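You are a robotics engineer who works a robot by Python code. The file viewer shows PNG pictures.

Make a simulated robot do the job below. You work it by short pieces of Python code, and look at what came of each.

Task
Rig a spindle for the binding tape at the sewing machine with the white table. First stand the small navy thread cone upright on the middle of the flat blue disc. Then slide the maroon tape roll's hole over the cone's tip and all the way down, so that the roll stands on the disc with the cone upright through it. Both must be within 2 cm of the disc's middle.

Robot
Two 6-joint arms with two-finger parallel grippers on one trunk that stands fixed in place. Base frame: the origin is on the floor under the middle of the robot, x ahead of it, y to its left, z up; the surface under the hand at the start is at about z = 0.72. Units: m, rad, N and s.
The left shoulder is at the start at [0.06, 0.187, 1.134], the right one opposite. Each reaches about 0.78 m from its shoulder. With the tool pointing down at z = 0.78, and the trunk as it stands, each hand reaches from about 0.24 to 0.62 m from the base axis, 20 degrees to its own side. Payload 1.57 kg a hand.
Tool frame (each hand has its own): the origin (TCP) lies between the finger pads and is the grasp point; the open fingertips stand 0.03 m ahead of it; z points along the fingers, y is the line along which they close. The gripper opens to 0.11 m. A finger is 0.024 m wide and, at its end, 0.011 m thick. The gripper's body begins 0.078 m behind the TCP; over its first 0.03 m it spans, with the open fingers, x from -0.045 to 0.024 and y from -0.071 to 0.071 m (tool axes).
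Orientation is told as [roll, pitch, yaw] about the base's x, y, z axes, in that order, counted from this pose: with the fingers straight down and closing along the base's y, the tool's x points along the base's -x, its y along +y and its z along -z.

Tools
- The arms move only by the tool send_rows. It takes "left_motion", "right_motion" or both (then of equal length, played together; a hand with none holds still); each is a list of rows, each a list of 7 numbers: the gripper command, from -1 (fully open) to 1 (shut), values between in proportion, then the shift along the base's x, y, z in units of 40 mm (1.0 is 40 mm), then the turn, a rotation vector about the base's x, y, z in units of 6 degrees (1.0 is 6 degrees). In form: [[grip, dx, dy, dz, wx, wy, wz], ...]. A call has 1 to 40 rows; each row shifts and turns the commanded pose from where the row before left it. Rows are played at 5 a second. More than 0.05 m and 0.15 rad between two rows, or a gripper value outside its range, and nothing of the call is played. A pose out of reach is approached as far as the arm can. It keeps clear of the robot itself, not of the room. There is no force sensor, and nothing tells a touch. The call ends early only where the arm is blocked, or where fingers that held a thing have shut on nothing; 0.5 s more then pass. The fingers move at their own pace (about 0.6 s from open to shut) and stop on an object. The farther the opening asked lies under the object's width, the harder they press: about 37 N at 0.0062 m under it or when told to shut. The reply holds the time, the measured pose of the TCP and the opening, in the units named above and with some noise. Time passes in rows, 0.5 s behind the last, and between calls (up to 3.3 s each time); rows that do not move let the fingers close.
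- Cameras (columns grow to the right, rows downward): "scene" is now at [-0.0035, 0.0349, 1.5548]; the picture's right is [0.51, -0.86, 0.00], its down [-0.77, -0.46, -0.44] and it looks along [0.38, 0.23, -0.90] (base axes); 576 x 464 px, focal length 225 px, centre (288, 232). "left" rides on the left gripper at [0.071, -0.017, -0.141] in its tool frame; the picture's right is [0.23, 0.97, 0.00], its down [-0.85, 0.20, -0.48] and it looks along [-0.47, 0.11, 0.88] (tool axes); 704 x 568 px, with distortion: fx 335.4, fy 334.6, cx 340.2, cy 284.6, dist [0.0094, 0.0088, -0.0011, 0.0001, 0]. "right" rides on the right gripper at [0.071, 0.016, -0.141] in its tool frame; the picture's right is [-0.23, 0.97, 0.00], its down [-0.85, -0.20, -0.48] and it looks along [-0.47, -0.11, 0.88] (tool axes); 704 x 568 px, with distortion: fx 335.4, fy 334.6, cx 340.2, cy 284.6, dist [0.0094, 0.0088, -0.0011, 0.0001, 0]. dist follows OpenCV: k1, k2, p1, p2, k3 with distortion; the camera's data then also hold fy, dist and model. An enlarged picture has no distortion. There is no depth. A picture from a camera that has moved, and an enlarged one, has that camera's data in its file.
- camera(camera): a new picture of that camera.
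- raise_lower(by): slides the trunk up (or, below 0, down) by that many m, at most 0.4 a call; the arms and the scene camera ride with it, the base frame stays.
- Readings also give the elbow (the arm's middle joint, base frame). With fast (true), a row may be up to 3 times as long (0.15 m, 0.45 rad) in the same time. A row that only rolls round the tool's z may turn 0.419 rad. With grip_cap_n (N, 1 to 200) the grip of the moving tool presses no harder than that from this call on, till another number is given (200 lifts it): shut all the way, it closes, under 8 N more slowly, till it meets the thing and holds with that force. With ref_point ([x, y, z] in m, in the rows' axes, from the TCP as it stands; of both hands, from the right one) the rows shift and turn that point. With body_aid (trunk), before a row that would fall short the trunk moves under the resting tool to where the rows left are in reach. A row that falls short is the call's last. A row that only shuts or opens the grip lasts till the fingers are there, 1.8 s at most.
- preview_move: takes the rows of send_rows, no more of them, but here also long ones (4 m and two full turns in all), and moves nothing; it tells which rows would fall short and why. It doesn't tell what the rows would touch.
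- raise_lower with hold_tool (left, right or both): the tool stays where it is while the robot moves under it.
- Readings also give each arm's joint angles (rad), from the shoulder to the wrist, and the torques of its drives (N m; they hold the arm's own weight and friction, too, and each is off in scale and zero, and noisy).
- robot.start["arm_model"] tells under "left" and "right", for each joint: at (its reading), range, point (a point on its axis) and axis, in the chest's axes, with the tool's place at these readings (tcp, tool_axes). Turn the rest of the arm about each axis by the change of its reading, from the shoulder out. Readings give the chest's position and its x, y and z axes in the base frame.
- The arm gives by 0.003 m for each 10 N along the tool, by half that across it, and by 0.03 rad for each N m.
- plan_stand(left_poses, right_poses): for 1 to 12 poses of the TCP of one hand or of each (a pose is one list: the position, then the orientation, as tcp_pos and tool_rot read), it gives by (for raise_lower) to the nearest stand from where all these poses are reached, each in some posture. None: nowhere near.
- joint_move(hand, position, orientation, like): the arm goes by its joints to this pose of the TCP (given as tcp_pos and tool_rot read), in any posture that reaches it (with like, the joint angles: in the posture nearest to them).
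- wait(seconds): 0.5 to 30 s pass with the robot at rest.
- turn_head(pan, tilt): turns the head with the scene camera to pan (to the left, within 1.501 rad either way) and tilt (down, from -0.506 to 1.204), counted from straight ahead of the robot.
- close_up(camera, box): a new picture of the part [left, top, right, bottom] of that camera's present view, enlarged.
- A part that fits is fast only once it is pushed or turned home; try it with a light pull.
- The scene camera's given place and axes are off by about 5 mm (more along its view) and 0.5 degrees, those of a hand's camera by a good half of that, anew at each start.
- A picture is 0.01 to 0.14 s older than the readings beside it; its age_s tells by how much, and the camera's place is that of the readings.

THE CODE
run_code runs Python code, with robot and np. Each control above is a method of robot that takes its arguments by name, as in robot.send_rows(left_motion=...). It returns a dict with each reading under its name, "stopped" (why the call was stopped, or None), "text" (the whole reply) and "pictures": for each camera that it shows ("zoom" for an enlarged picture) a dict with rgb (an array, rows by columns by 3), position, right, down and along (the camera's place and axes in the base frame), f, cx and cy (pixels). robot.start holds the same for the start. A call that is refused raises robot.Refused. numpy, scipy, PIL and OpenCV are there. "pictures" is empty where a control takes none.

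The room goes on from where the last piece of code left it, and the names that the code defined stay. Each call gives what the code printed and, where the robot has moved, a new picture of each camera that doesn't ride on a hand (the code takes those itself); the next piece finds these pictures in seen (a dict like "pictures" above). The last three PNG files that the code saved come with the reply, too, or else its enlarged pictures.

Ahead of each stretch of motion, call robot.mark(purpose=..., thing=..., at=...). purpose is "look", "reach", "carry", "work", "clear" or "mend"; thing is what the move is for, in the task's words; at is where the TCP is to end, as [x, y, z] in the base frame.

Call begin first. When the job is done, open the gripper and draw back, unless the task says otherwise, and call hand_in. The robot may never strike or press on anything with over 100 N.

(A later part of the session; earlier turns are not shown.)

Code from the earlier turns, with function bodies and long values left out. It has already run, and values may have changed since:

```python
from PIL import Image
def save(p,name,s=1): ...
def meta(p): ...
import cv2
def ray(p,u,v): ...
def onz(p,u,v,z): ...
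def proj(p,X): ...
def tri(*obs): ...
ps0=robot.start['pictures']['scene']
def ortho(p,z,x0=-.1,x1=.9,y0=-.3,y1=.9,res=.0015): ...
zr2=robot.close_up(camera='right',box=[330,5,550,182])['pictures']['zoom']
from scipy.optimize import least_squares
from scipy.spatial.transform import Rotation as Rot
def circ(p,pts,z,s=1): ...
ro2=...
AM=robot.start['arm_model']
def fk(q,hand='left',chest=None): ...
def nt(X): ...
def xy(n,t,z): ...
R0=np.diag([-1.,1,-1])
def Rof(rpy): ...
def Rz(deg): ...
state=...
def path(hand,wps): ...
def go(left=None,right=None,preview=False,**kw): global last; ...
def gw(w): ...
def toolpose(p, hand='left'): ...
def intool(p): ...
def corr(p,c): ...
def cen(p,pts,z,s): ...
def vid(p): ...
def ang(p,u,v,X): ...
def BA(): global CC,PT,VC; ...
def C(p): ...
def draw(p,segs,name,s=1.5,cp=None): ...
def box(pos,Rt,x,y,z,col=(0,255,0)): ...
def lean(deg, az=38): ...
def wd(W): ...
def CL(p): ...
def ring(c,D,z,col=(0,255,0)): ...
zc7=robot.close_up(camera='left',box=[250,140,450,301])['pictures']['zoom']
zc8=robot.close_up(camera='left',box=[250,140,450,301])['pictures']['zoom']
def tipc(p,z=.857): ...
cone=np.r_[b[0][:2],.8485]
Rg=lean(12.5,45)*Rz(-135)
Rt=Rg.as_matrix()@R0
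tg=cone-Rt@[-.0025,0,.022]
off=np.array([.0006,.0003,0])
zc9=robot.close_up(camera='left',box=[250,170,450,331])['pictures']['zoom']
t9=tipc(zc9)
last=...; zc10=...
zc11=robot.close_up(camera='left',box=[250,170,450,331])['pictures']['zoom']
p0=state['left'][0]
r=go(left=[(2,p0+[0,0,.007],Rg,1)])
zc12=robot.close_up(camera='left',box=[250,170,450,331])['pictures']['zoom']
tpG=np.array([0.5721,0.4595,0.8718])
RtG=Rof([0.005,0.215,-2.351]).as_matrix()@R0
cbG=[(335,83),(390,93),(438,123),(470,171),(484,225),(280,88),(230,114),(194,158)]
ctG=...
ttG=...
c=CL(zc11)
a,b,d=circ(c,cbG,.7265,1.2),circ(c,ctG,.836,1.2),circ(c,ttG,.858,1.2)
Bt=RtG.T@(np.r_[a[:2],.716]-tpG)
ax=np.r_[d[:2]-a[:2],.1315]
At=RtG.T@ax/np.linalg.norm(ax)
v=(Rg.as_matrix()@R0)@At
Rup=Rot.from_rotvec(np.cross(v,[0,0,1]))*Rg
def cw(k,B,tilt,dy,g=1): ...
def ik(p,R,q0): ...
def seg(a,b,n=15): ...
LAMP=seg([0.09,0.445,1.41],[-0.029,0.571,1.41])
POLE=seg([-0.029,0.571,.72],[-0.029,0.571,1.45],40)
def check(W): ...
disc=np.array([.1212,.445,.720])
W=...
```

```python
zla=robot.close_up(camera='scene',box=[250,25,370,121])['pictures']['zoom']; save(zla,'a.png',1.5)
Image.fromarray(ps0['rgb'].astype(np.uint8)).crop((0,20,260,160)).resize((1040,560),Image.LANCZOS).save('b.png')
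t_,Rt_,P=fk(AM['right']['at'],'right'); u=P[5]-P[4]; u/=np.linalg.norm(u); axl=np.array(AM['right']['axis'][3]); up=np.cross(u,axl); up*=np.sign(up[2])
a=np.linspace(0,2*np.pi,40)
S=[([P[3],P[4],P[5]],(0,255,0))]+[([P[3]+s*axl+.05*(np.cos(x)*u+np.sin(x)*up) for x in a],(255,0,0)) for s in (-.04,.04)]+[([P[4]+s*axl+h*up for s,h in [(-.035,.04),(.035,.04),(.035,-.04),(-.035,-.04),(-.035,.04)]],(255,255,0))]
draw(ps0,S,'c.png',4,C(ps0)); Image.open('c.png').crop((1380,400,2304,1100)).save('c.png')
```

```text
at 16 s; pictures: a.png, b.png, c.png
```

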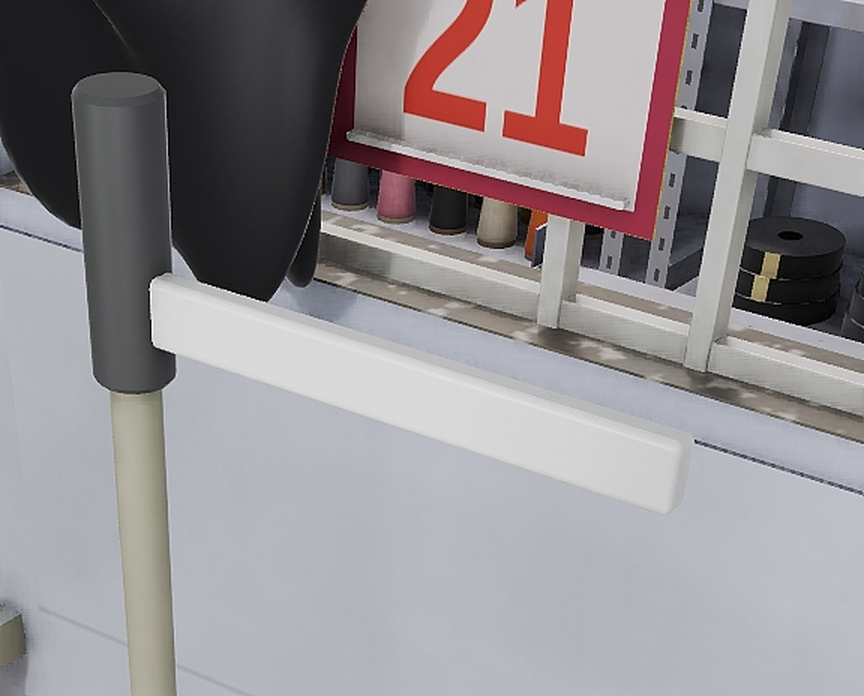

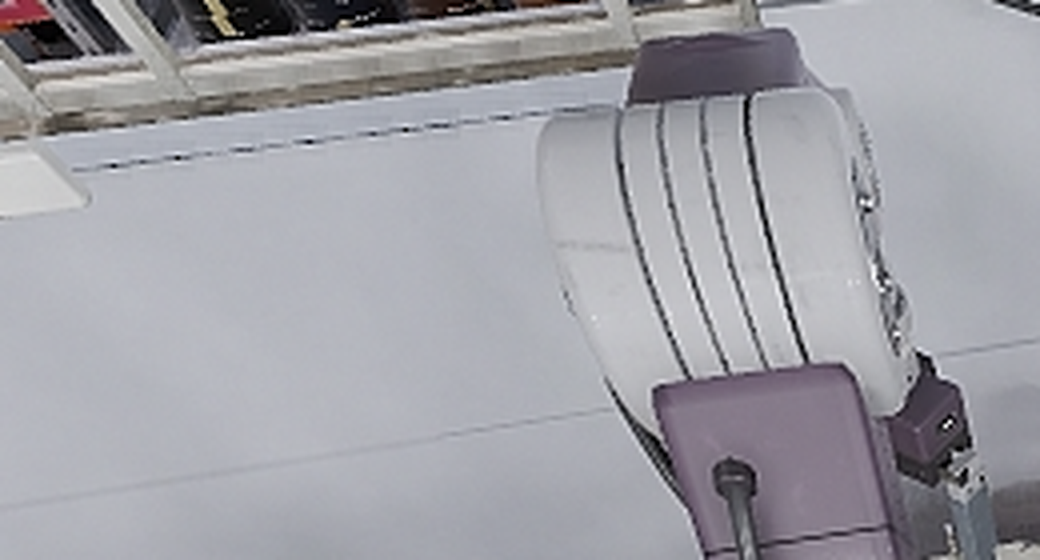

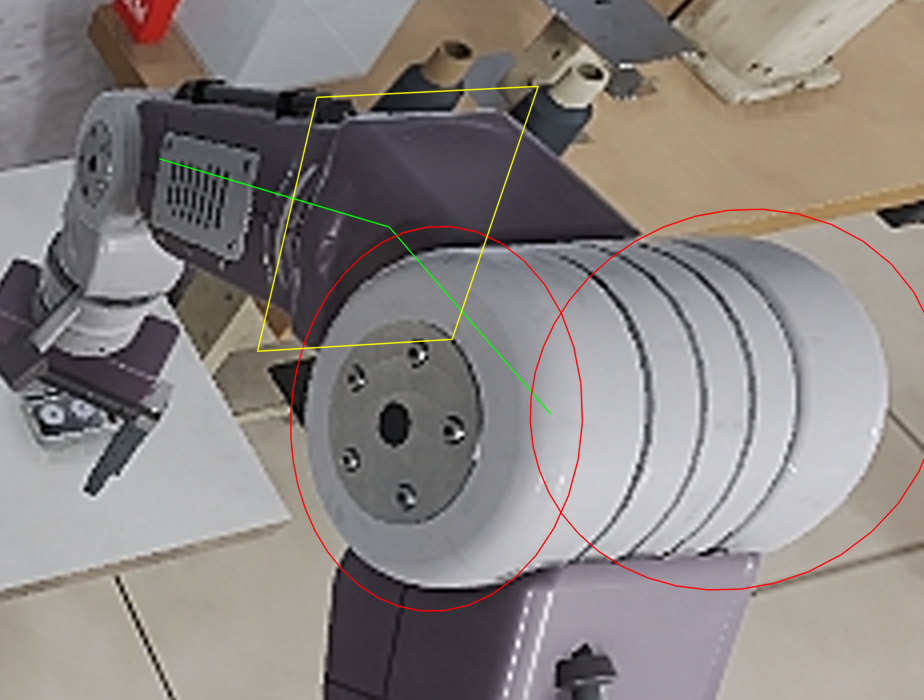

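```python
X,e=tri((C(ps0),20,20+207/4),(corr(zla,CC['S']),668/1.5,513/1.5)); print('lamp lower corner',X,e)
LAMP=seg(X+[.005,0,0],[-0.03,0.56,X[2]])
W=[cw(1,xy(.734,-.079,.732),0,0),cw(5,xy(.731,-.076,.83),1,0),cw(9,xy(.73,-.06,.96),6,0),cw(12,xy(.70,-.04,1.025),7,8),cw(16,xy(.605,-.015,1.037),2,33),cw(21,xy(.49,.04,1.012),0,65),cw(27,xy(.415,.165,.87),0,100),cw(34,disc+[0,0,.03],0,120)]
assert X[2]>1.37 and X[1]>.41
pv=go(left=W,preview=True)
if 'every row' in pv['text']:
    robot.mark(purpose='carry',thing='small navy thread cone',at=list(map(float,cw(0,disc,0,120)[1])))
    go(left=W)
    pl13=robot.camera(camera='left')['pictures']['left']; save(pl13,'a.png',1.3)
    zc13=robot.close_up(camera='left',box=[250,170,450,331])['pictures']['zoom']; save(zc13,'b.png',1.2)
```

```text
lamp lower corner [0.0764 0.4282 1.4042] [0.0005610817921781271, 0.0005610817921780175]
left_motion max step 0.03901491013834901 0.1265008668832006
every row is in reach
stopped None t 23.7 chest [0.0004, 0.0025, 1.133]
left cmd [0.1228 0.443  0.9058] [ 0.012   0.2146 -0.2592] 
  is [0.1213, 0.4409, 0.9071] [0.015, 0.214, -0.259] 0.0321 
  q [1.133, 0.452, 0.0, 2.402, -0.618, 0.374, -0.806] 
  tau [0.48, -10.24, 0.05, -1.72, -0.02, 0.28, 0.02]
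at 24 s; pictures: scene, a.png, b.png
```

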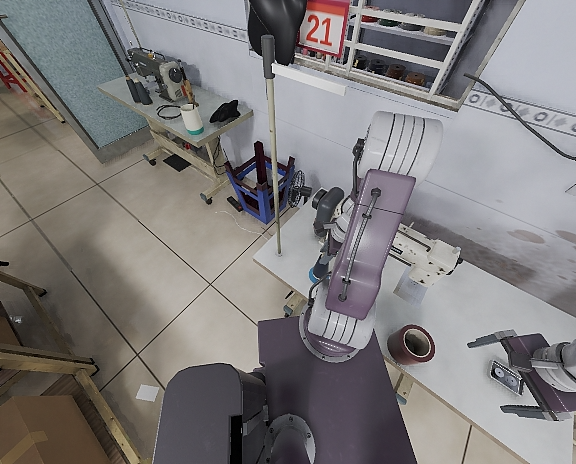

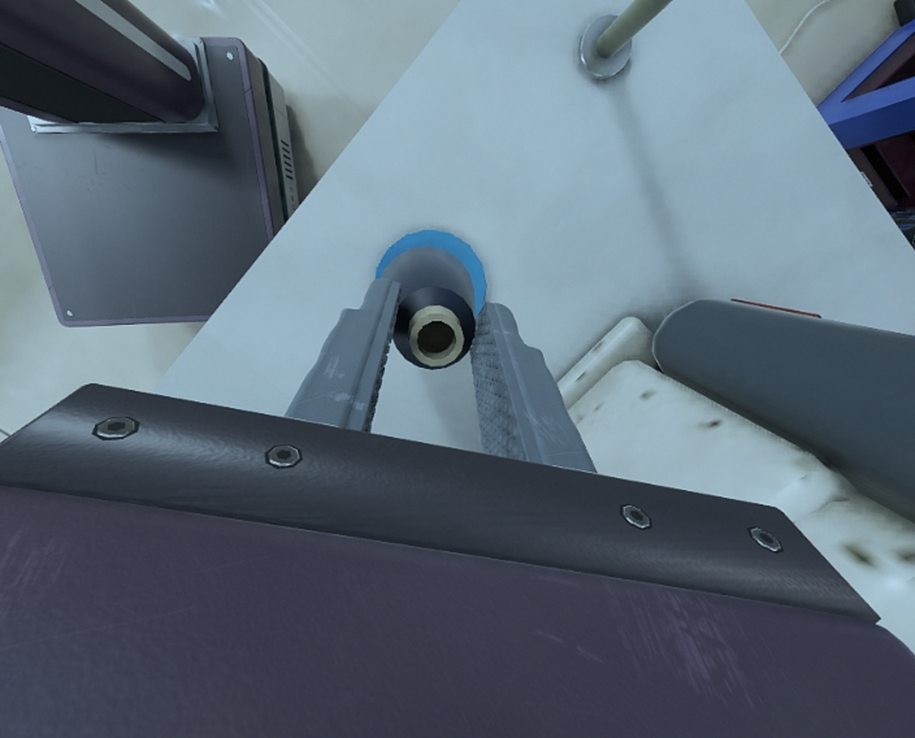

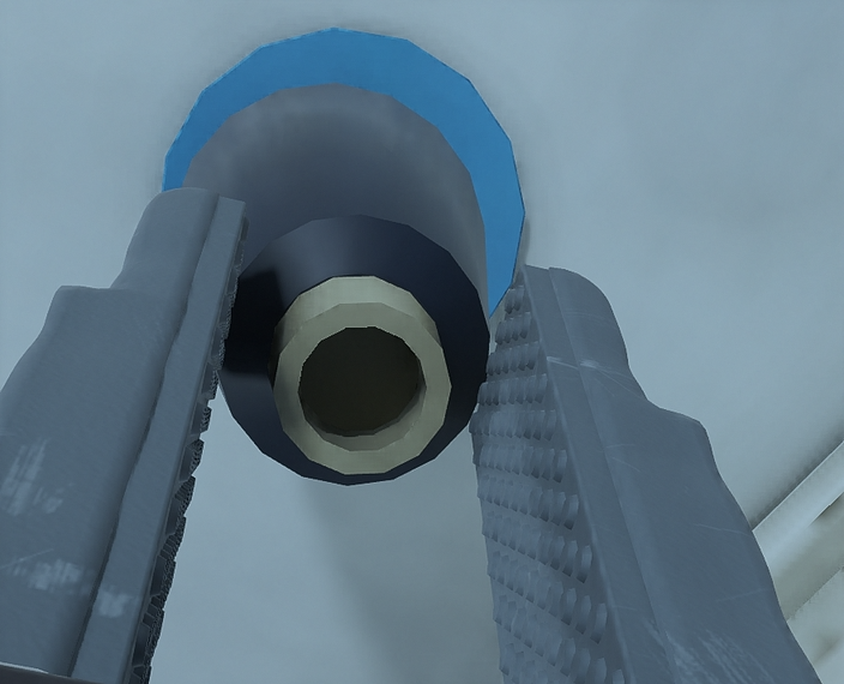

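```python
dd3=[(333,28),(404,40),(467,79),(510,140),(525,212),(513,285),(260,47),(200,94),(165,160)]
c=CL(zc13)
for z in (.716,.72,.724): print(z,circ(c,dd3,z,1.2))
# cone base from the camera's own motion since the grasp
def carry(X,pa,pb):
    Ra=np.c_[pa['right'],pa['down'],pa['along']]; Rb=np.c_[pb['right'],pb['down'],pb['along']]
    return Rb@np.linalg.solve(Ra,X-pa['position'])+pb['position']
Bnow=carry(np.array([.5739,.4606,.716]),zc11,zc13); Tnow=carry(np.array([.5745,.46,.858]),zc11,zc13); print(Bnow,Tnow)
zs=robot.close_up(camera='scene',box=[280,225,376,302])['pictures']['zoom']
draw(zs,[ring(disc,.084,.72),ring(Bnow,.063,Bnow[2]+.0105,(255,0,0))],'a.png',1.5,corr(zs,CC['S']))
```

```text
0.716 [0.1243 0.4461 0.086  0.0001]
0.72 [0.1238 0.446  0.085  0.0001]
0.724 [0.1233 0.4459 0.084  0.0001]
[0.1228 0.442  0.7524] [0.1221 0.4415 0.8943]
at 24 s; pictures: a.png
```

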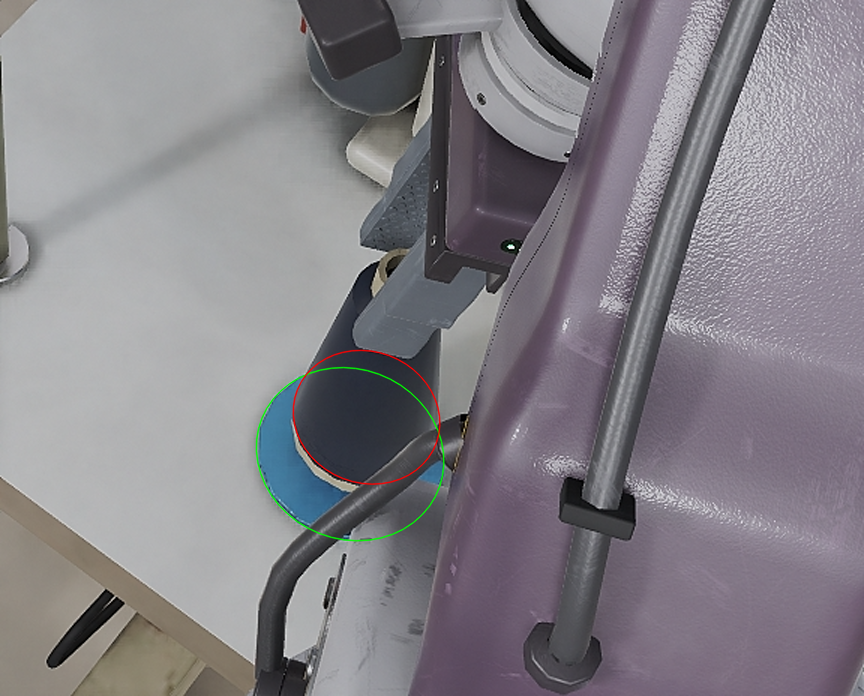

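```python
p0,Rc_,_=state['left']; pe=p0+[.0005,.0035,-.0335]
robot.mark(purpose='carry',thing='small navy thread cone',at=list(map(float,pe)))
r=go(left=[(3,pe+[0,0,.008],Rc_,1),(6,pe,Rc_,1)])
zc14=robot.close_up(camera='left',box=[250,160,450,321])['pictures']['zoom']
Bnow=carry(np.array([.5739,.4606,.716]),zc11,zc14); Tnow=carry(np.array([.5745,.46,.858]),zc11,zc14); print(Bnow,Tnow)
draw(zc14,[ring(Bnow,.0845,Bnow[2]),ring(Bnow,.063,Bnow[2]+.0105,(255,0,0))],'b.png',1.2,CL(zc14))
zs=robot.close_up(camera='scene',box=[280,225,376,302])['pictures']['zoom']; save(zs,'a.png',1.5)
```

```text
stopped None t 25.1 chest [0.0016, -0.0001, 1.134]
left cmd [0.1233 0.4465 0.8723] [ 0.012   0.2146 -0.2592] 
  is [0.1218, 0.4457, 0.8747] [0.015, 0.215, -0.259] 0.0321 
  q [1.136, 0.583, 0.0, 2.377, -0.827, 0.295, -0.59] 
  tau [-0.02, -8.35, 0.02, -0.88, 0.3, -0.02, 0.03]
[0.1229 0.4446 0.721 ] [0.1226 0.4439 0.863 ]
at 25 s; pictures: scene, b.png, a.png
```

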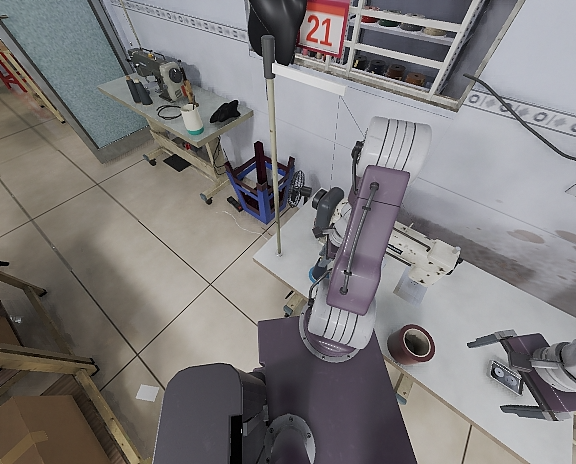

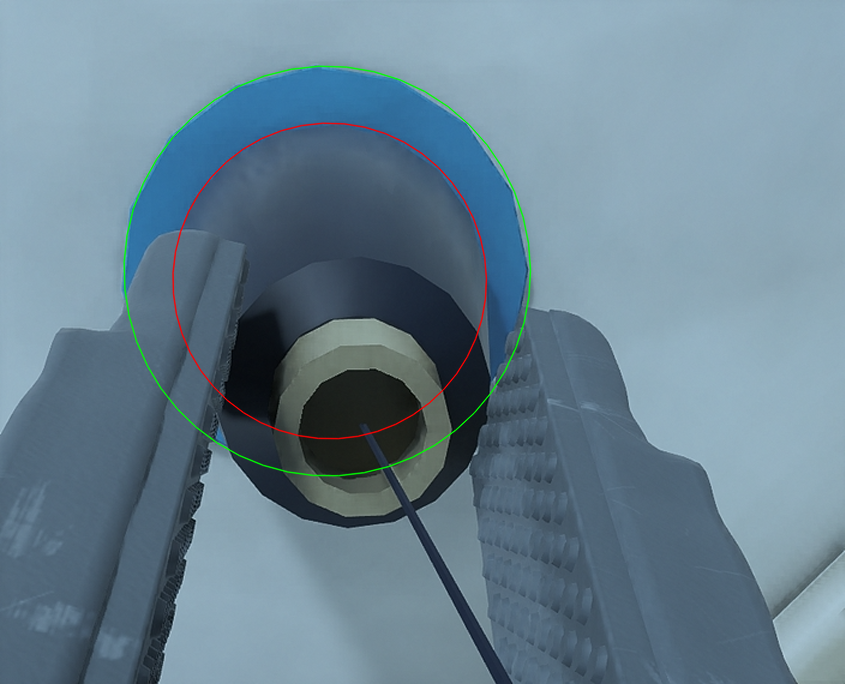

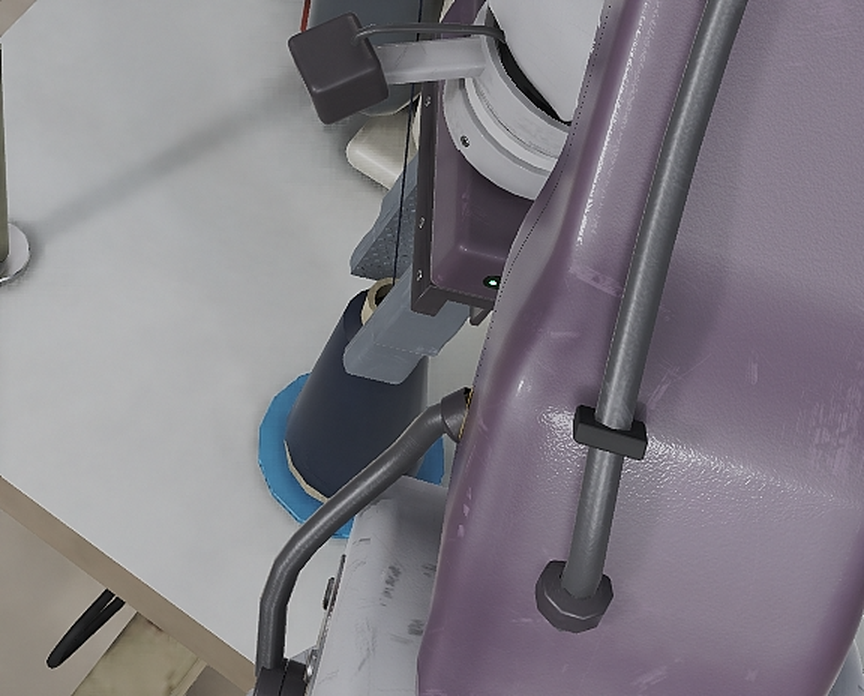

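```python
Pv=np.array([onz(C(zr2),u/1.25,v/1.25,.817)[:2] for u,v in ro2]); cc_=circ(C(zr2),ro2,.817,1.25); an=np.degrees(np.arctan2(*(Pv-cc_[:2]).T[::-1])); ph=np.degrees(np.angle(np.exp(1j*np.radians(an*24)).mean()))/24; print(cc_,ph)
yawR=ph+7.5-15*np.round((ph+7.5+20)/15); print(yawR)
roll=np.array([.351,.150,.817])
p0,Rc_,_=state['left']
robot.mark(purpose='clear',thing='small navy thread cone',at=list(map(float,p0+[0.005,0,.055])))
r=go(left=[(1,p0,Rc_,gw(.062)),(2,p0,Rc_,gw(.062)),(5,p0+[.005,-.002,.055],Rc_,gw(.075))])
pl15=robot.camera(camera='left')['pictures']['left']; save(pl15,'a.png',1.3)
if r['left_grip_width']>.06 and not r['stopped']:
    robot.mark(purpose='reach',thing='maroon tape roll',at=[.351,.150,.812])
    pr=state['right']
    W=[(3,np.array([.158,.392,.955]),lean(9,165)*Rz(-16),gw(.09)),(9,np.array([.31,.19,.945]),lean(1,165)*Rz(yawR),-1),(14,roll+[0,0,.058],Rz(yawR),-1)]
    WR=[(1,pr[0]+[0,-.015,0],pr[1],-1),(7,pr[0]+[0,-.17,0],pr[1],-1),(14,pr[0]+[0,-.17,0],pr[1],-1)]
    check(W); pv=go(left=W,right=WR,preview=True)
    if 'every row' in pv['text']:
        go(left=W,right=WR)
        pl16=robot.camera(camera='left')['pictures']['left']; save(pl16,'b.png',1.3)
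```

```text
[0.351  0.15   0.105  0.0002] -6.209722634150348
-13.70972263415035
stopped None t 26.8 chest [0.0019, 0.0003, 1.1338]
left cmd [0.1283 0.4445 0.9273] [ 0.012   0.2146 -0.2592] 
  is [0.1261, 0.442, 0.9283] [0.013, 0.215, -0.261] 0.0749 
  q [1.115, 0.384, 0.0, 2.37, -0.496, 0.464, -0.923] 
  tau [0.67, -9.27, 0.04, -1.81, 0.03, 0.29, 0.06]
0 tcp [0.405 0.224 0.927] B [0.405 0.226 0.771] q [ 1.12  0.4   2.35 -0.49  0.46 -0.93] wd 0.269 lamp 0.113 pole 0.202
1 tcp [0.4   0.209 0.94 ] B [0.401 0.208 0.784] q [ 1.09  0.33  2.39 -0.41  0.5  -0.99] wd 0.262 lamp 0.119 pole 0.216
2 tcp [0.395 0.189 0.951] B [0.396 0.186 0.795] q [ 1.04  0.27  2.42 -0.35  0.52 -1.01] wd 0.254 lamp 0.128 pole 0.235
3 tcp [0.389 0.165 0.955] B [0.392 0.159 0.799] q [ 0.97  0.22  2.46 -0.3   0.53 -0.98] wd 0.244 lamp 0.140 pole 0.259
4 tcp [0.382 0.132 0.955] B [0.387 0.122 0.799] q [ 0.85  0.19  2.51 -0.24  0.51 -0.91] wd 0.232 lamp 0.159 pole 0.293
5 tcp [0.374 0.086 0.954] B [0.381 0.072 0.799] q [ 0.67  0.17  2.55 -0.18  0.49 -0.78] wd 0.222 lamp 0.184 pole 0.339
6 tcp [0.367 0.034 0.952] B [0.376 0.017 0.798] q [ 0.45  0.17  2.56 -0.1   0.48 -0.61] wd 0.221 lamp 0.210 pole 0.385
7 tcp [ 0.36  -0.016  0.95 ] B [ 0.372 -0.036  0.796] q [ 0.24  0.2   2.52 -0.05  0.47 -0.45] wd 0.231 lamp 0.229 pole 0.394
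8 tcp [ 0.356 -0.058  0.948] B [ 0.369 -0.081  0.794] q [ 0.09  0.25  2.46 -0.02  0.47 -0.31] wd 0.246 lamp 0.244 pole 0.394
9 tcp [ 0.354 -0.085  0.945] B [ 0.368 -0.109  0.792] q [ 0.01  0.29  2.4  -0.01  0.47 -0.24] wd 0.259 lamp 0.255 pole 0.394
10 tcp [ 0.353 -0.102  0.939] B [ 0.368 -0.127  0.786] q [-0.04  0.33  2.36 -0.01  0.46 -0.19] wd 0.268 lamp 0.264 pole 0.394
11 tcp [ 0.353 -0.118  0.928] B [ 0.369 -0.143  0.775] q [-0.08  0.39  2.32 -0.    0.43 -0.16] wd 0.277 lamp 0.274 pole 0.394
12 tcp [ 0.354 -0.13   0.912] B [ 0.369 -0.157  0.76 ] q [-0.1   0.46  2.29 -0.    0.39 -0.13] wd 0.284 lamp 0.285 pole 0.394
13 tcp [ 0.354 -0.139  0.894] B [ 0.37  -0.166  0.742] q [-0.12  0.54  2.26 -0.    0.34 -0.12] wd 0.290 lamp 0.296 pole 0.394
14 tcp [ 0.354 -0.142  0.875] B [ 0.37  -0.169  0.722] q [-0.13  0.61  2.25 -0.    0.28 -0.11] wd 0.293 lamp 0.305 pole 0.394
left_motion max step 0.05193706325000989 0.030519602433225344
right_motion max step 0.034835381542419934 0.0
every row is in reach
Traceback (most recent call last):
  File "code30", line 15, in <module>
    go(left=W,right=WR)
    ~~^^^^^^^^^^^^^^^^^
  File "code9", line 28, in go
    r=robot.send_rows(**a,**kw); last=r; state.update(ends)
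Refused: row 6 steps farther than a row can; nothing moved
at 27 s; pictures: scene, a.png
```

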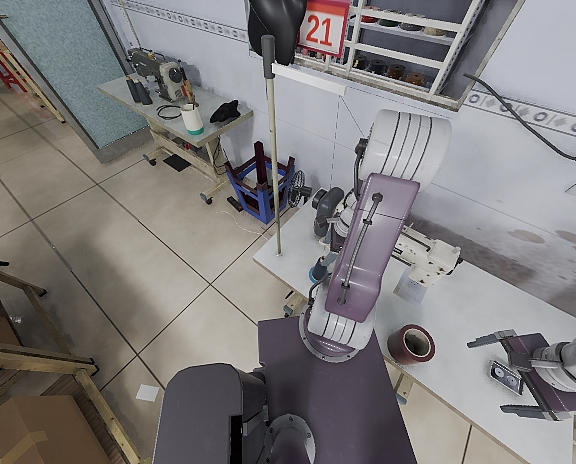

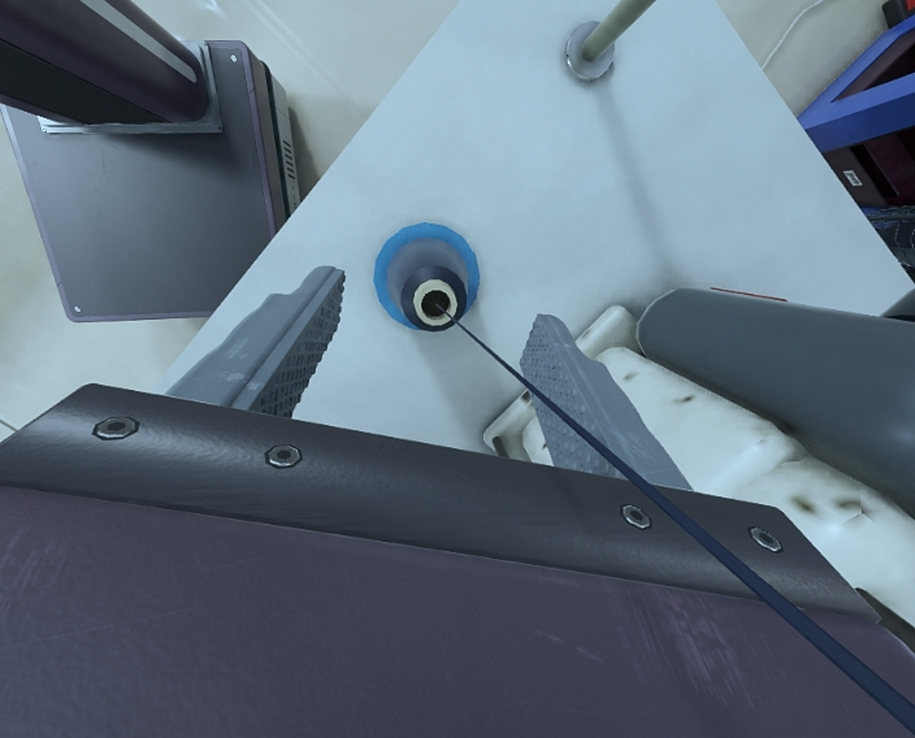

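```python
zc15=robot.close_up(camera='left',box=[250,140,410,269])['pictures']['zoom']; save(zc15,'c.png',1.25)
robot.mark(purpose='reach',thing='maroon tape roll',at=[.351,.150,.812])
W=[(1,xy(.406,.214,.935),lean(11.7,165)*Rz(-15),gw(.08)),(4,xy(.416,.135,.955),lean(7,165)*Rz(-14.5),gw(.095)),(7,xy(.41,.025,.95),lean(3,165)*Rz(-14),-1),(11,xy(.37,-.105,.925),Rz(yawR),-1),(15,roll+[0,0,.056],Rz(yawR),-1)]
WR=[(1,pr[0]+[0,-.015,0],pr[1],-1),(7,pr[0]+[0,-.17,0],pr[1],-1),(15,pr[0]+[0,-.17,0],pr[1],-1)]
pv=go(left=W,right=WR,preview=True)
if 'every row' in pv['text']:
    go(left=W,right=WR)
    pl16=robot.camera(camera='left')['pictures']['left']; save(pl16,'a.png',1.3)
    zc16=robot.close_up(camera='left',box=[170,85,500,351])['pictures']['zoom']
    draw(zc16,[ring(roll,.105,.817),ring(roll,.0723,.817)],'b.png',1.5,CL(zc16))
```

```text
left_motion max step 0.04019618245102765 0.03144992615878982
right_motion max step 0.034835381542419934 0.0
every row is in reach
stopped None t 31.1 chest [0.0014, -0.0001, 1.134]
left cmd [0.351 0.15  0.873] [ 0.      0.     -0.2393] 
  is [0.3498, 0.1477, 0.873] [0.003, 0.001, -0.239] 0.1098 
  q [-0.14, 0.607, 0.0, 2.257, -0.01, 0.279, -0.087] 
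  tau [0.24, -10.9, -0.01, -1.61, 0.11, 0.2, 0.06]
right cmd [ 0.403  -0.115   0.9887] [-0.004  0.002  0.001] 
  is [0.404, -0.116, 0.988] [-0.002, 0.002, 0.0] 0.1097 
  q [-0.204, 0.414, 0.0, 1.922, -0.002, 0.808, 0.206] 
  tau [-0.63, -8.99, -0.99, -4.58, -0.09, 0.07, 0.09]
at 31 s; pictures: scene, c.png, a.png, b.png
```

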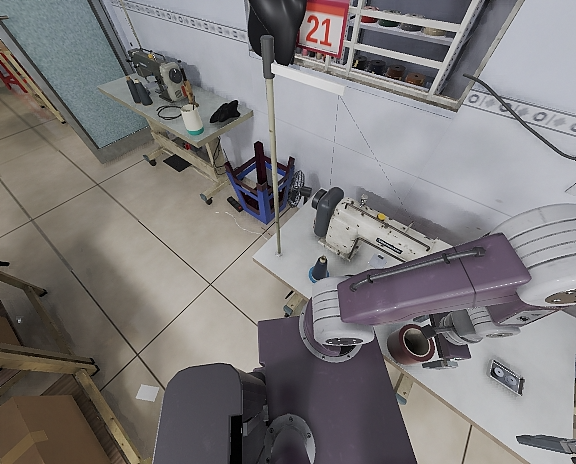

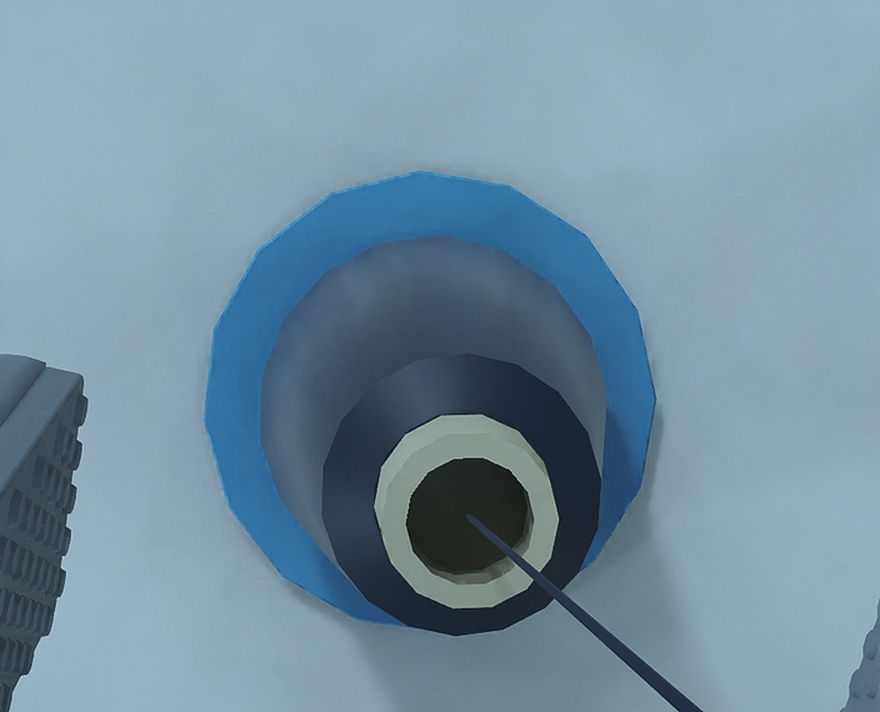

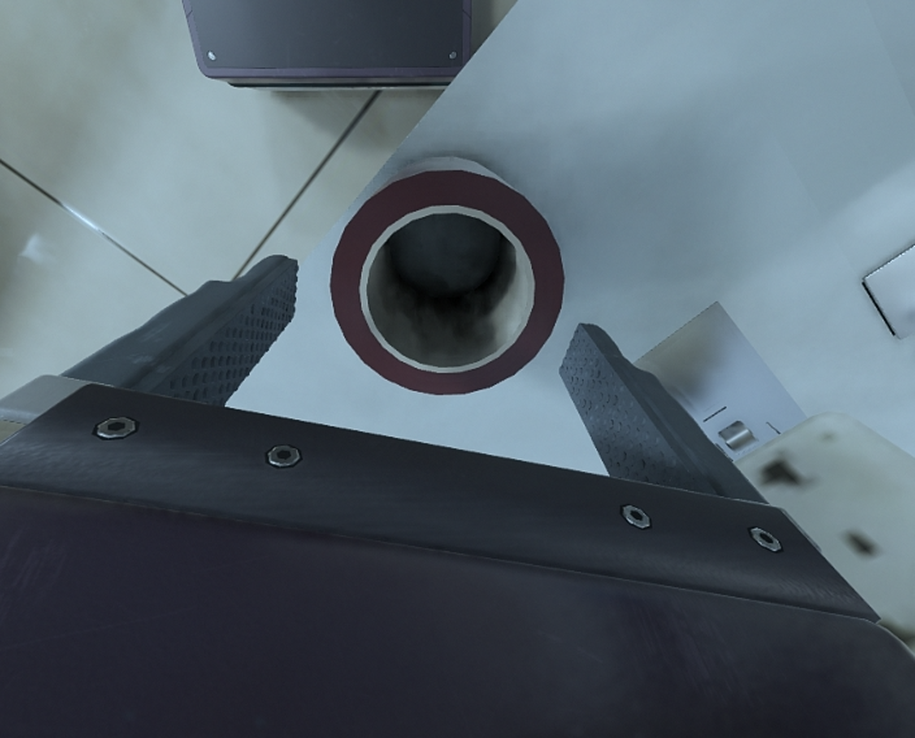

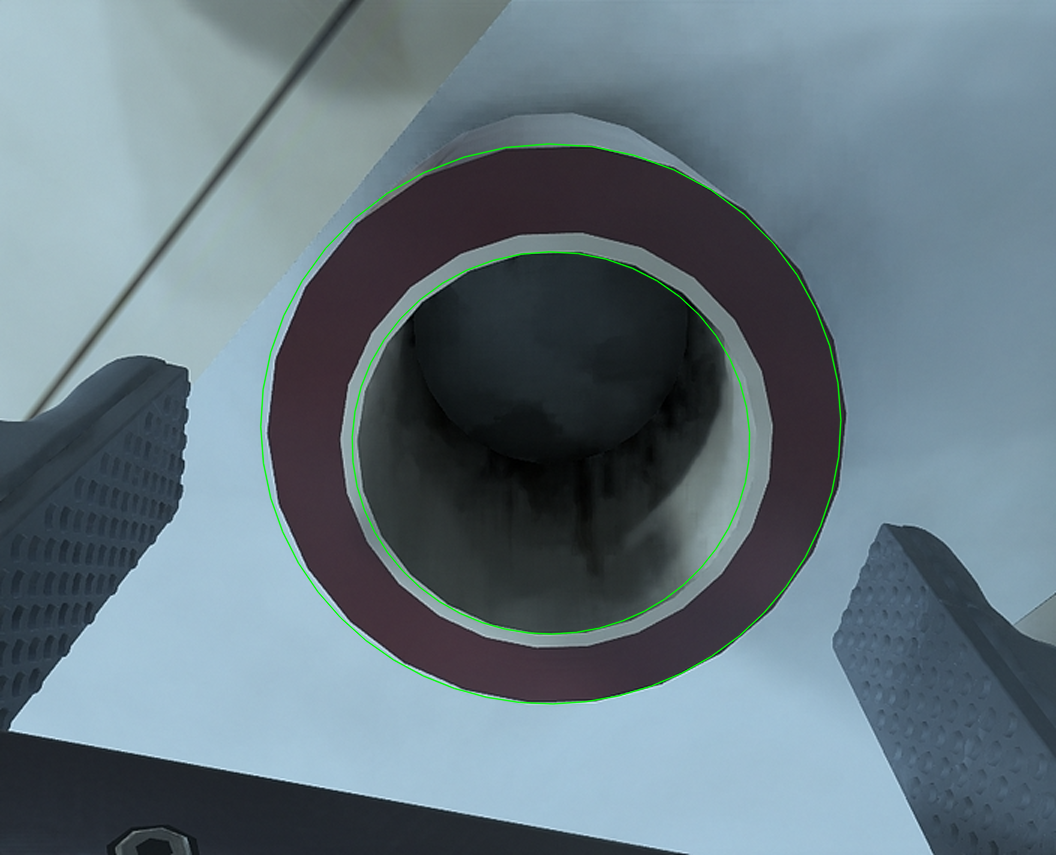

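```python
def rollfit(p,guess):
    """top outer rim of the roll in tool frame; D fixed"""
    c=corr(intool(p),CC['L']); im=cv2.GaussianBlur(np.asarray(p['rgb']).astype(np.float32),(0,0),.8)
    red=(im[...,0]-im[...,1])/(im[...,0]+im[...,1]+10); lum=im.mean(2); g=np.array(guess,float)
    from scipy.ndimage import map_coordinates
    for it in range(3):
        E=[]
        for a in np.linspace(0,2*np.pi,120,endpoint=False):
            rr=np.arange(.0455,.059,.0001); P=np.c_[g[0]+rr*np.cos(a),g[1]+rr*np.sin(a),np.full(len(rr),g[2])]; uv=proj(c,P)
            v=map_coordinates(im[...,0]-im[...,1],[uv[:,1],uv[:,0]],order=1,mode='nearest'); d=v[6:]-v[:-6]; E.append(P[np.argmin(d)+3])
        E=np.array(E); s=least_squares(lambda x:np.linalg.norm(E[:,:2]-x[:2],axis=1)-x[2],[g[0],g[1],.052],loss='cauchy',f_scale=.0003)
        o=c['position']; g=o+(np.r_[s.x[:2],g[2]]-o)*(.1043/2/s.x[2])
    return g,float(np.median(abs(s.fun)))
g,e=rollfit(zc16,[0,.002,.056]); print(g,e)
Rr=Rz(yawR); Rt=Rr.as_matrix()@R0
p0=state['left'][0]; d=Rt@[g[0],g[1],0]; print(d)
r=go(left=[(3,p0+d+[0,0,-.021],Rr,-1)])
zc17=robot.close_up(camera='left',box=[170,100,500,366])['pictures']['zoom']; save(zc17,'a.png',1.4)
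g,e=rollfit(zc17,[0,0,.036]); print(g,e)
```

```text
[0.0015 0.004  0.055 ] 0.00014797494045642318
[-0.0005  0.0042  0.    ]
stopped None t 32.1 chest [0.0017, -0.0, 1.134]
left cmd [0.3505 0.1542 0.852 ] [ 0.      0.     -0.2393] 
  is [0.3505, 0.1538, 0.8525] [0.001, 0.001, -0.239] 0.1098 
  q [-0.12, 0.682, 0.0, 2.248, -0.012, 0.211, -0.106] 
  tau [0.18, -12.25, -0.02, -1.15, 0.04, 0.07, 0.12]
[ 0.0009 -0.0019  0.0333] 0.0001445582979252534
at 32 s; pictures: scene, a.png
```

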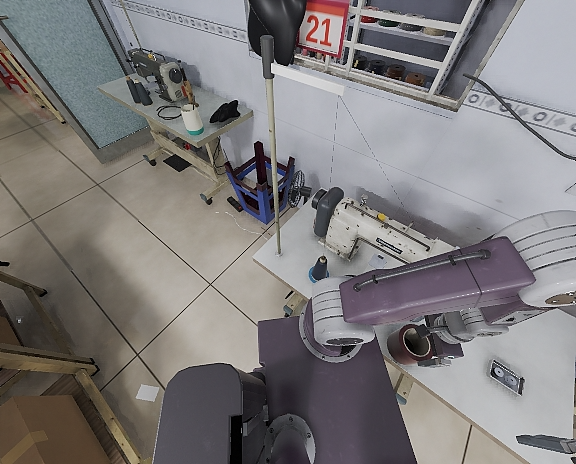

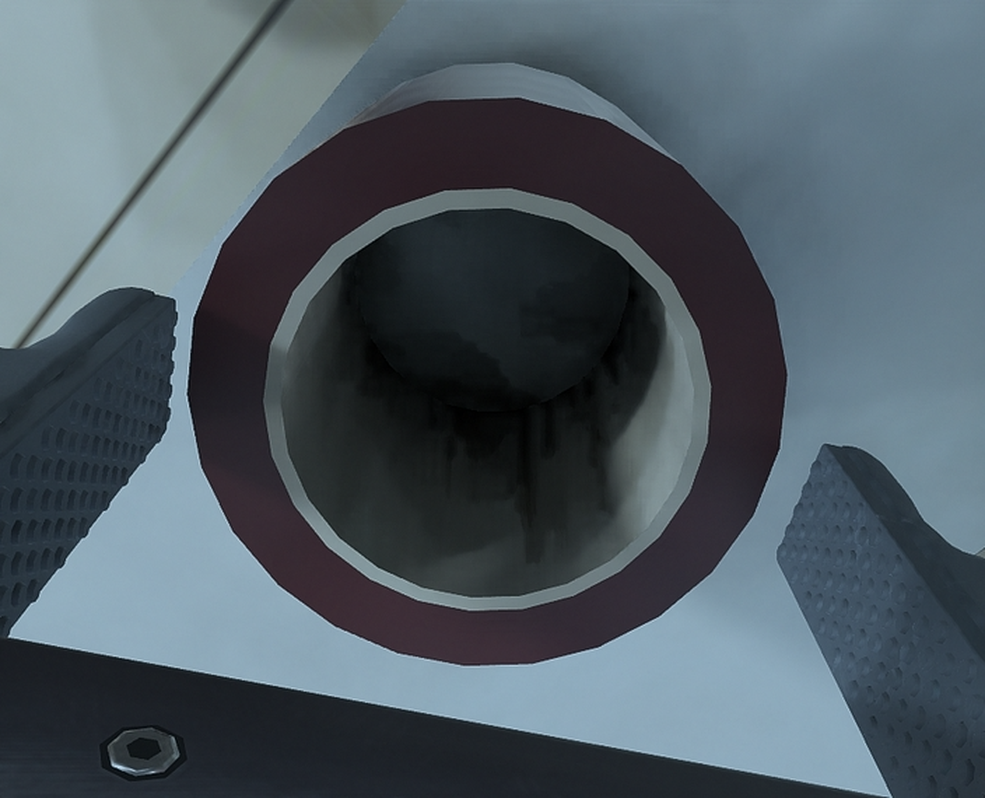

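```python
zc17=robot.close_up(camera='left',box=[170,100,500,366])['pictures']['zoom']
g,e=rollfit(zc17,[0,-.001,.034]); print(g,e)
assert abs(g[1])<.003 and e<.0004
p0=state['left'][0]; d=Rt@[g[0]*.7,g[1]*.75,0]
r=go(left=[(1,p0+d+[0,0,-.001],Rr,-1),(3,p0+d+[0,0,-.010],Rr,-1)])
zc18=robot.close_up(camera='left',box=[170,110,500,376])['pictures']['zoom']; save(zc18,'a.png',1.4)
g,e=rollfit(zc18,[0,0,.025]); print(g,e)
if g[2]<.0262 and abs(g[1])<.002 and r['left_joint torques'][1]<-10:
    p0=state['left'][0]; d=Rt@[g[0]*.5,g[1]*.6,0]
    r=go(left=[(4,p0+d+[0,0,-.028],Rr,-1)])
    zc19=robot.close_up(camera='left',box=[160,120,510,402])['pictures']['zoom']; save(zc19,'b.png',1.4)
    g,e=rollfit(zc19,[0,0,-.004]); print(g,e)
```

```text
[ 0.0009 -0.0019  0.0333] 0.0001464396001348324
stopped None t 33.1 chest [0.0018, -0.0, 1.134]
left cmd [0.3495 0.153  0.842 ] [ 0.      0.     -0.2393] 
  is [0.3479, 0.1507, 0.8428] [0.003, 0.001, -0.239] 0.1098 
  q [-0.126, 0.714, 0.0, 2.251, -0.017, 0.176, -0.094] 
  tau [0.2, -12.63, 0.03, -0.95, 0.12, 0.05, 0.06]
[-0.0011 -0.      0.0237] 0.0001450935339938654
stopped None t 34.3 chest [0.0017, -0.0001, 1.134]
left cmd [0.35   0.1529 0.814 ] [ 0.      0.     -0.2393] 
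  is [0.3495, 0.1516, 0.8148] [0.003, 0.001, -0.239] 0.1098 
  q [-0.126, 0.819, 0.0, 2.22, -0.031, 0.103, -0.08] 
  tau [-0.2, -12.42, 0.08, -0.78, 0.05, 0.06, 0.07]
[ 0.0002  0.     -0.0046] 0.00015132186840939935
at 34 s; pictures: scene, a.png, b.png
```

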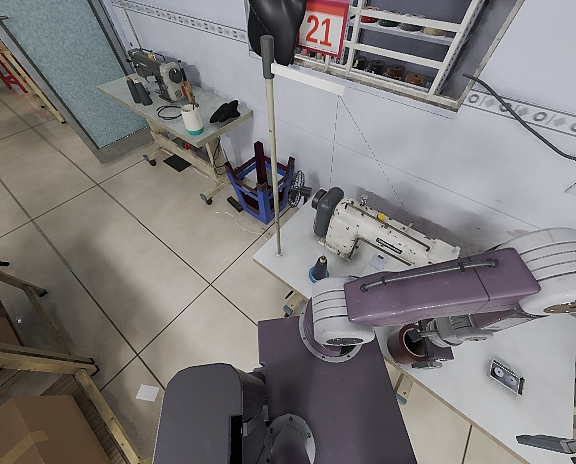

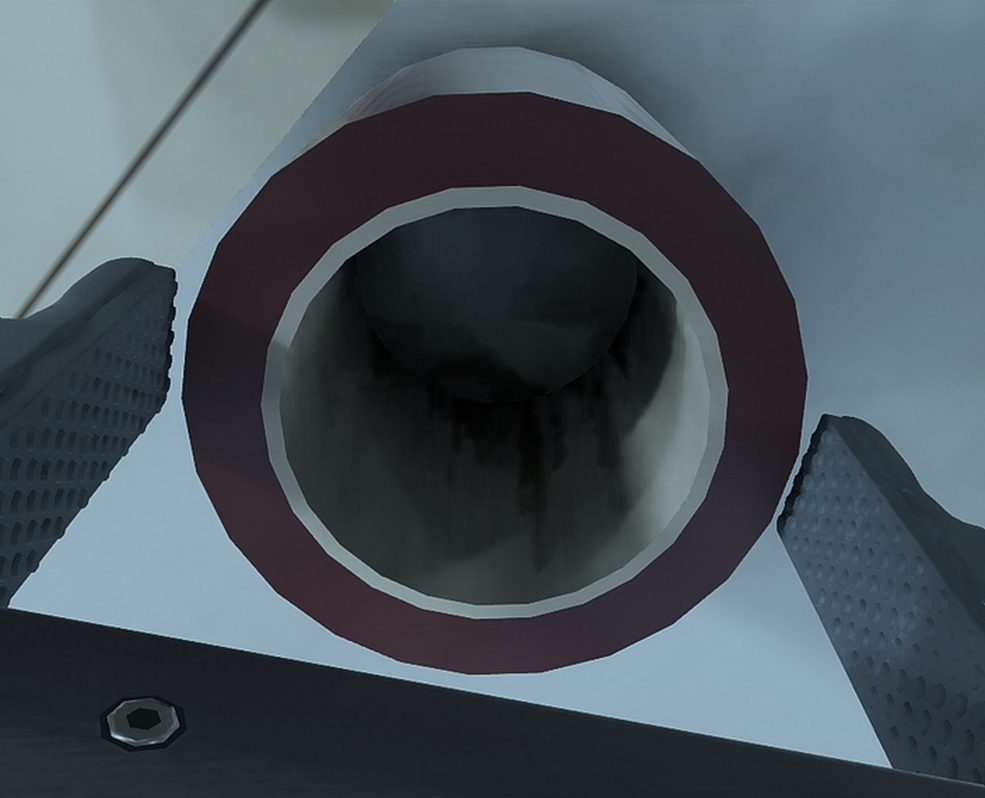

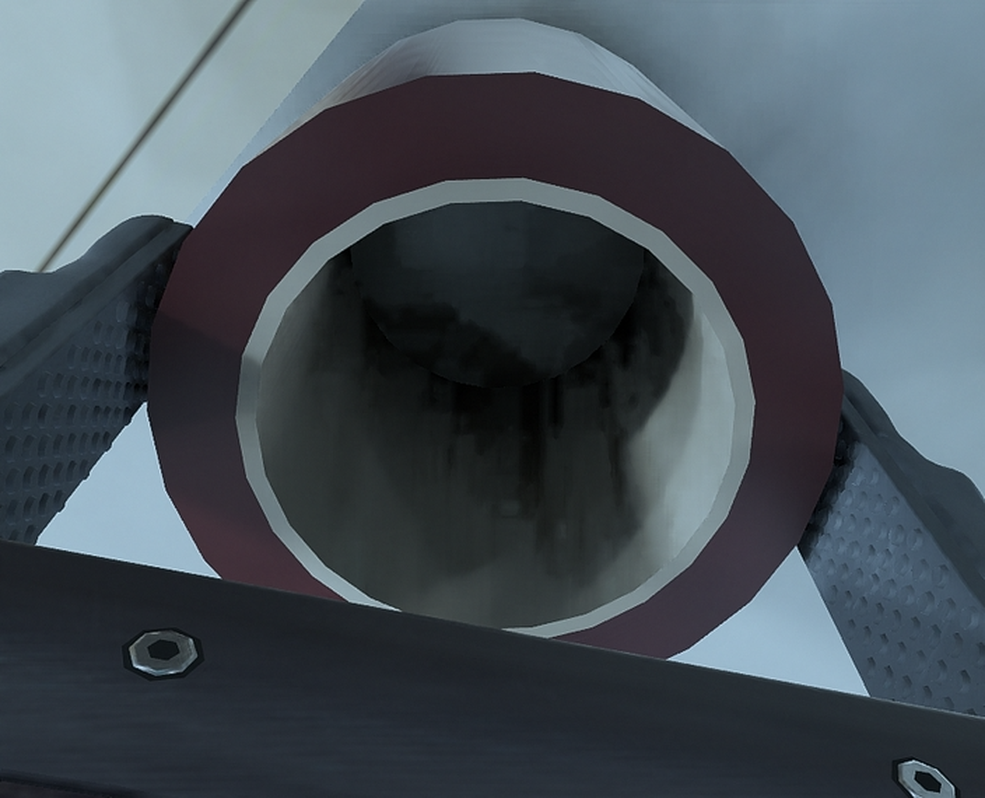

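```python
r=robot.send_rows(left_motion=[[1,0,0,0,0,0,0]],grip_cap_n=32); state['left'][2]=1.; last=r
print(r['left_tcp_pos'],r['left_tool_rot'],r['left_grip_width'],r['left_joint torques'])
zc20=robot.close_up(camera='left',box=[160,120,510,402])['pictures']['zoom']; print(rollfit(zc20,[0,0,-.004]),toolpose(zc20)[0])
dd4=[(419,171),(510,185),(586,235),(638,311),(656,400),(641,489),(330,194),(258,250),(215,329),(205,420),(229,507),(283,577),(360,620)]
cb4=[(437,236),(500,249),(554,286),(591,338),(378,245),(322,275),(282,323),(261,383),(262,446)]
ct4=[(469,353),(522,366),(565,396),(593,439),(602,490),(416,360),(370,386),(338,427),(322,478),(327,528),(353,576),(396,612),(454,634),(508,629)]
c=CL(zc15); print(circ(c,dd4,.721,1.25),circ(c,cb4,.7315,1.25),circ(c,ct4,.841,1.25),onz(c,469/1.25,520/1.25,.863))
cone=np.array([.123,.4455,.721])
zs=robot.close_up(camera='scene',box=[280,225,376,302])['pictures']['zoom']
draw(zs,[ring(cone,.063,.7315),ring(cone,.02,.863)],'a.png',1.5,corr(zs,CC['S']))
p0=state['left'][0]; Bt=np.array([0,0,.0988]); Rd=Rz(yawR+20)
W=[(1,p0+[0,0,.008],Rr,1),(4,xy(.375,-.12,.885),Rr,1),(8,xy(.405,-.01,.97),Rz(yawR+7),1),(12,xy(.412,.125,.992),Rz(yawR+15),1),(17,np.r_[cone[:2],.985],Rd,1)]
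W2=W+[(27,np.r_[cone[:2],.819],Rd,1)]
check(W2); go(left=W2,preview=True);
```

```text
[0.3503, 0.1523, 0.8156] [0.001, 0.003, -0.239] 0.1032 [0.21, -12.61, -0.11, -1.13, 0.08, 0.15, 0.1]
(array([-0.0001, -0.0001, -0.0044]), 0.00014987609818422828) [0.3506 0.1517 0.8162]
[0.1218 0.4463 0.0845 0.0001] [0.1223 0.4464 0.0632 0.0001] [0.1216 0.4467 0.0349 0.0002] [0.1214 0.4464 0.863 ]
0 tcp [ 0.356 -0.139  0.814] B [ 0.356 -0.139  0.715] q [-0.12  0.83  2.21 -0.    0.1  -0.12] wd 0.302 lamp 0.329 pole 0.394
1 tcp [ 0.356 -0.139  0.822] B [ 0.356 -0.139  0.723] q [-0.12  0.8   2.22 -0.    0.12 -0.12] wd 0.300 lamp 0.325 pole 0.394
2 tcp [ 0.359 -0.136  0.838] B [ 0.359 -0.136  0.74 ] q [-0.1   0.74  2.24 -0.    0.16 -0.13] wd 0.296 lamp 0.318 pole 0.394
3 tcp [ 0.366 -0.129  0.862] B [ 0.366 -0.129  0.763] q [-0.07  0.65  2.26 -0.    0.23 -0.17] wd 0.292 lamp 0.304 pole 0.394
4 tcp [ 0.375 -0.12   0.885] B [ 0.375 -0.12   0.786] q [-0.02  0.57  2.27 -0.    0.31 -0.21] wd 0.289 lamp 0.289 pole 0.394
5 tcp [ 0.384 -0.103  0.909] B [ 0.384 -0.103  0.81 ] q [ 0.04  0.48  2.29 -0.    0.37 -0.26] wd 0.284 lamp 0.271 pole 0.394
6 tcp [ 0.392 -0.075  0.934] B [ 0.392 -0.075  0.835] q [ 0.13  0.37  2.33 -0.    0.44 -0.33] wd 0.275 lamp 0.249 pole 0.394
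7 tcp [ 0.399 -0.042  0.956] B [ 0.399 -0.042  0.857] q [ 0.25  0.27  2.36 -0.    0.51 -0.41] wd 0.267 lamp 0.229 pole 0.394
8 tcp [ 0.405 -0.01   0.97 ] B [ 0.405 -0.01   0.871] q [ 0.38  0.2   2.39 -0.    0.56 -0.49] wd 0.262 lamp 0.216 pole 0.390
9 tcp [0.409 0.023 0.978] B [0.409 0.023 0.88 ] q [ 0.51  0.15  2.4  -0.    0.59 -0.59] wd 0.258 lamp 0.202 pole 0.379
10 tcp [0.412 0.06  0.985] B [0.412 0.06  0.887] q [ 0.66  0.12  2.41 -0.    0.61 -0.7 ] wd 0.256 lamp 0.183 pole 0.358
11 tcp [0.412 0.095 0.99 ] B [0.412 0.095 0.891] q [ 0.81  0.1   2.41 -0.    0.63 -0.81] wd 0.257 lamp 0.164 pole 0.330
12 tcp [0.412 0.125 0.992] B [0.412 0.125 0.893] q [ 0.93  0.1   2.4  -0.    0.64 -0.91] wd 0.259 lamp 0.147 pole 0.301
13 tcp [0.41  0.152 0.992] B [0.41  0.152 0.893] q [ 1.05  0.11  2.38 -0.    0.65 -1.  ] wd 0.263 lamp 0.132 pole 0.273
14 tcp [0.408 0.18  0.991] B [0.408 0.18  0.892] q [ 1.16  0.13  2.36 -0.    0.65 -1.09] wd 0.268 lamp 0.117 pole 0.246
15 tcp [0.405 0.204 0.989] B [0.405 0.204 0.89 ] q [ 1.25  0.16  2.33 -0.    0.65 -1.16] wd 0.274 lamp 0.104 pole 0.221
16 tcp [0.403 0.221 0.987] B [0.403 0.221 0.888] q [ 1.31  0.18  2.31 -0.    0.65 -1.21] wd 0.280 lamp 0.095 pole 0.204
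17 tcp [0.402 0.228 0.985] B [0.402 0.228 0.886] q [ 1.33  0.19  2.3  -0.    0.65 -1.22] wd 0.281 lamp 0.092 pole 0.197
18 tcp [0.402 0.228 0.981] B [0.402 0.228 0.882] q [ 1.33  0.2   2.31 -0.    0.63 -1.22] wd 0.280 lamp 0.092 pole 0.197
19 tcp [0.402 0.228 0.973] B [0.402 0.228 0.874] q [ 1.33  0.23  2.32 -0.    0.6  -1.22] wd 0.278 lamp 0.091 pole 0.197
20 tcp [0.402 0.228 0.963] B [0.402 0.228 0.864] q [ 1.33  0.26  2.33 -0.    0.55 -1.22] wd 0.275 lamp 0.090 pole 0.197
21 tcp [0.402 0.228 0.949] B [0.402 0.228 0.85 ] q [ 1.33  0.3   2.35 -0.    0.49 -1.22] wd 0.271 lamp 0.090 pole 0.197
22 tcp [0.402 0.228 0.932] B [0.402 0.228 0.834] q [ 1.33  0.36  2.36 -0.    0.43 -1.22] wd 0.268 lamp 0.091 pole 0.197
23 tcp [0.402 0.228 0.914] B [0.402 0.228 0.815] q [ 1.33  0.42  2.37 -0.    0.35 -1.22] wd 0.266 lamp 0.090 pole 0.197
24 tcp [0.402 0.228 0.893] B [0.402 0.228 0.794] q [ 1.33  0.5   2.37 -0.    0.27 -1.22] wd 0.265 lamp 0.086 pole 0.197
25 tcp [0.402 0.228 0.87 ] B [0.402 0.228 0.771] q [ 1.33  0.59  2.37 -0.    0.18 -1.22] wd 0.266 lamp 0.081 pole 0.197
26 tcp [0.402 0.228 0.845] B [0.402 0.228 0.746] q [ 1.33  0.69  2.35 -0.    0.1  -1.22] wd 0.269 lamp 0.085 pole 0.197
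27 tcp [0.402 0.228 0.819] B [0.402 0.228 0.72 ] q [ 1.33  0.79  2.33 -0.01  0.02 -1.22] wd 0.275 lamp 0.099 pole 0.197
left_motion max step 0.0403705388526297 0.03996076766545358
every row is in reach
at 35 s; pictures: scene, a.png
```

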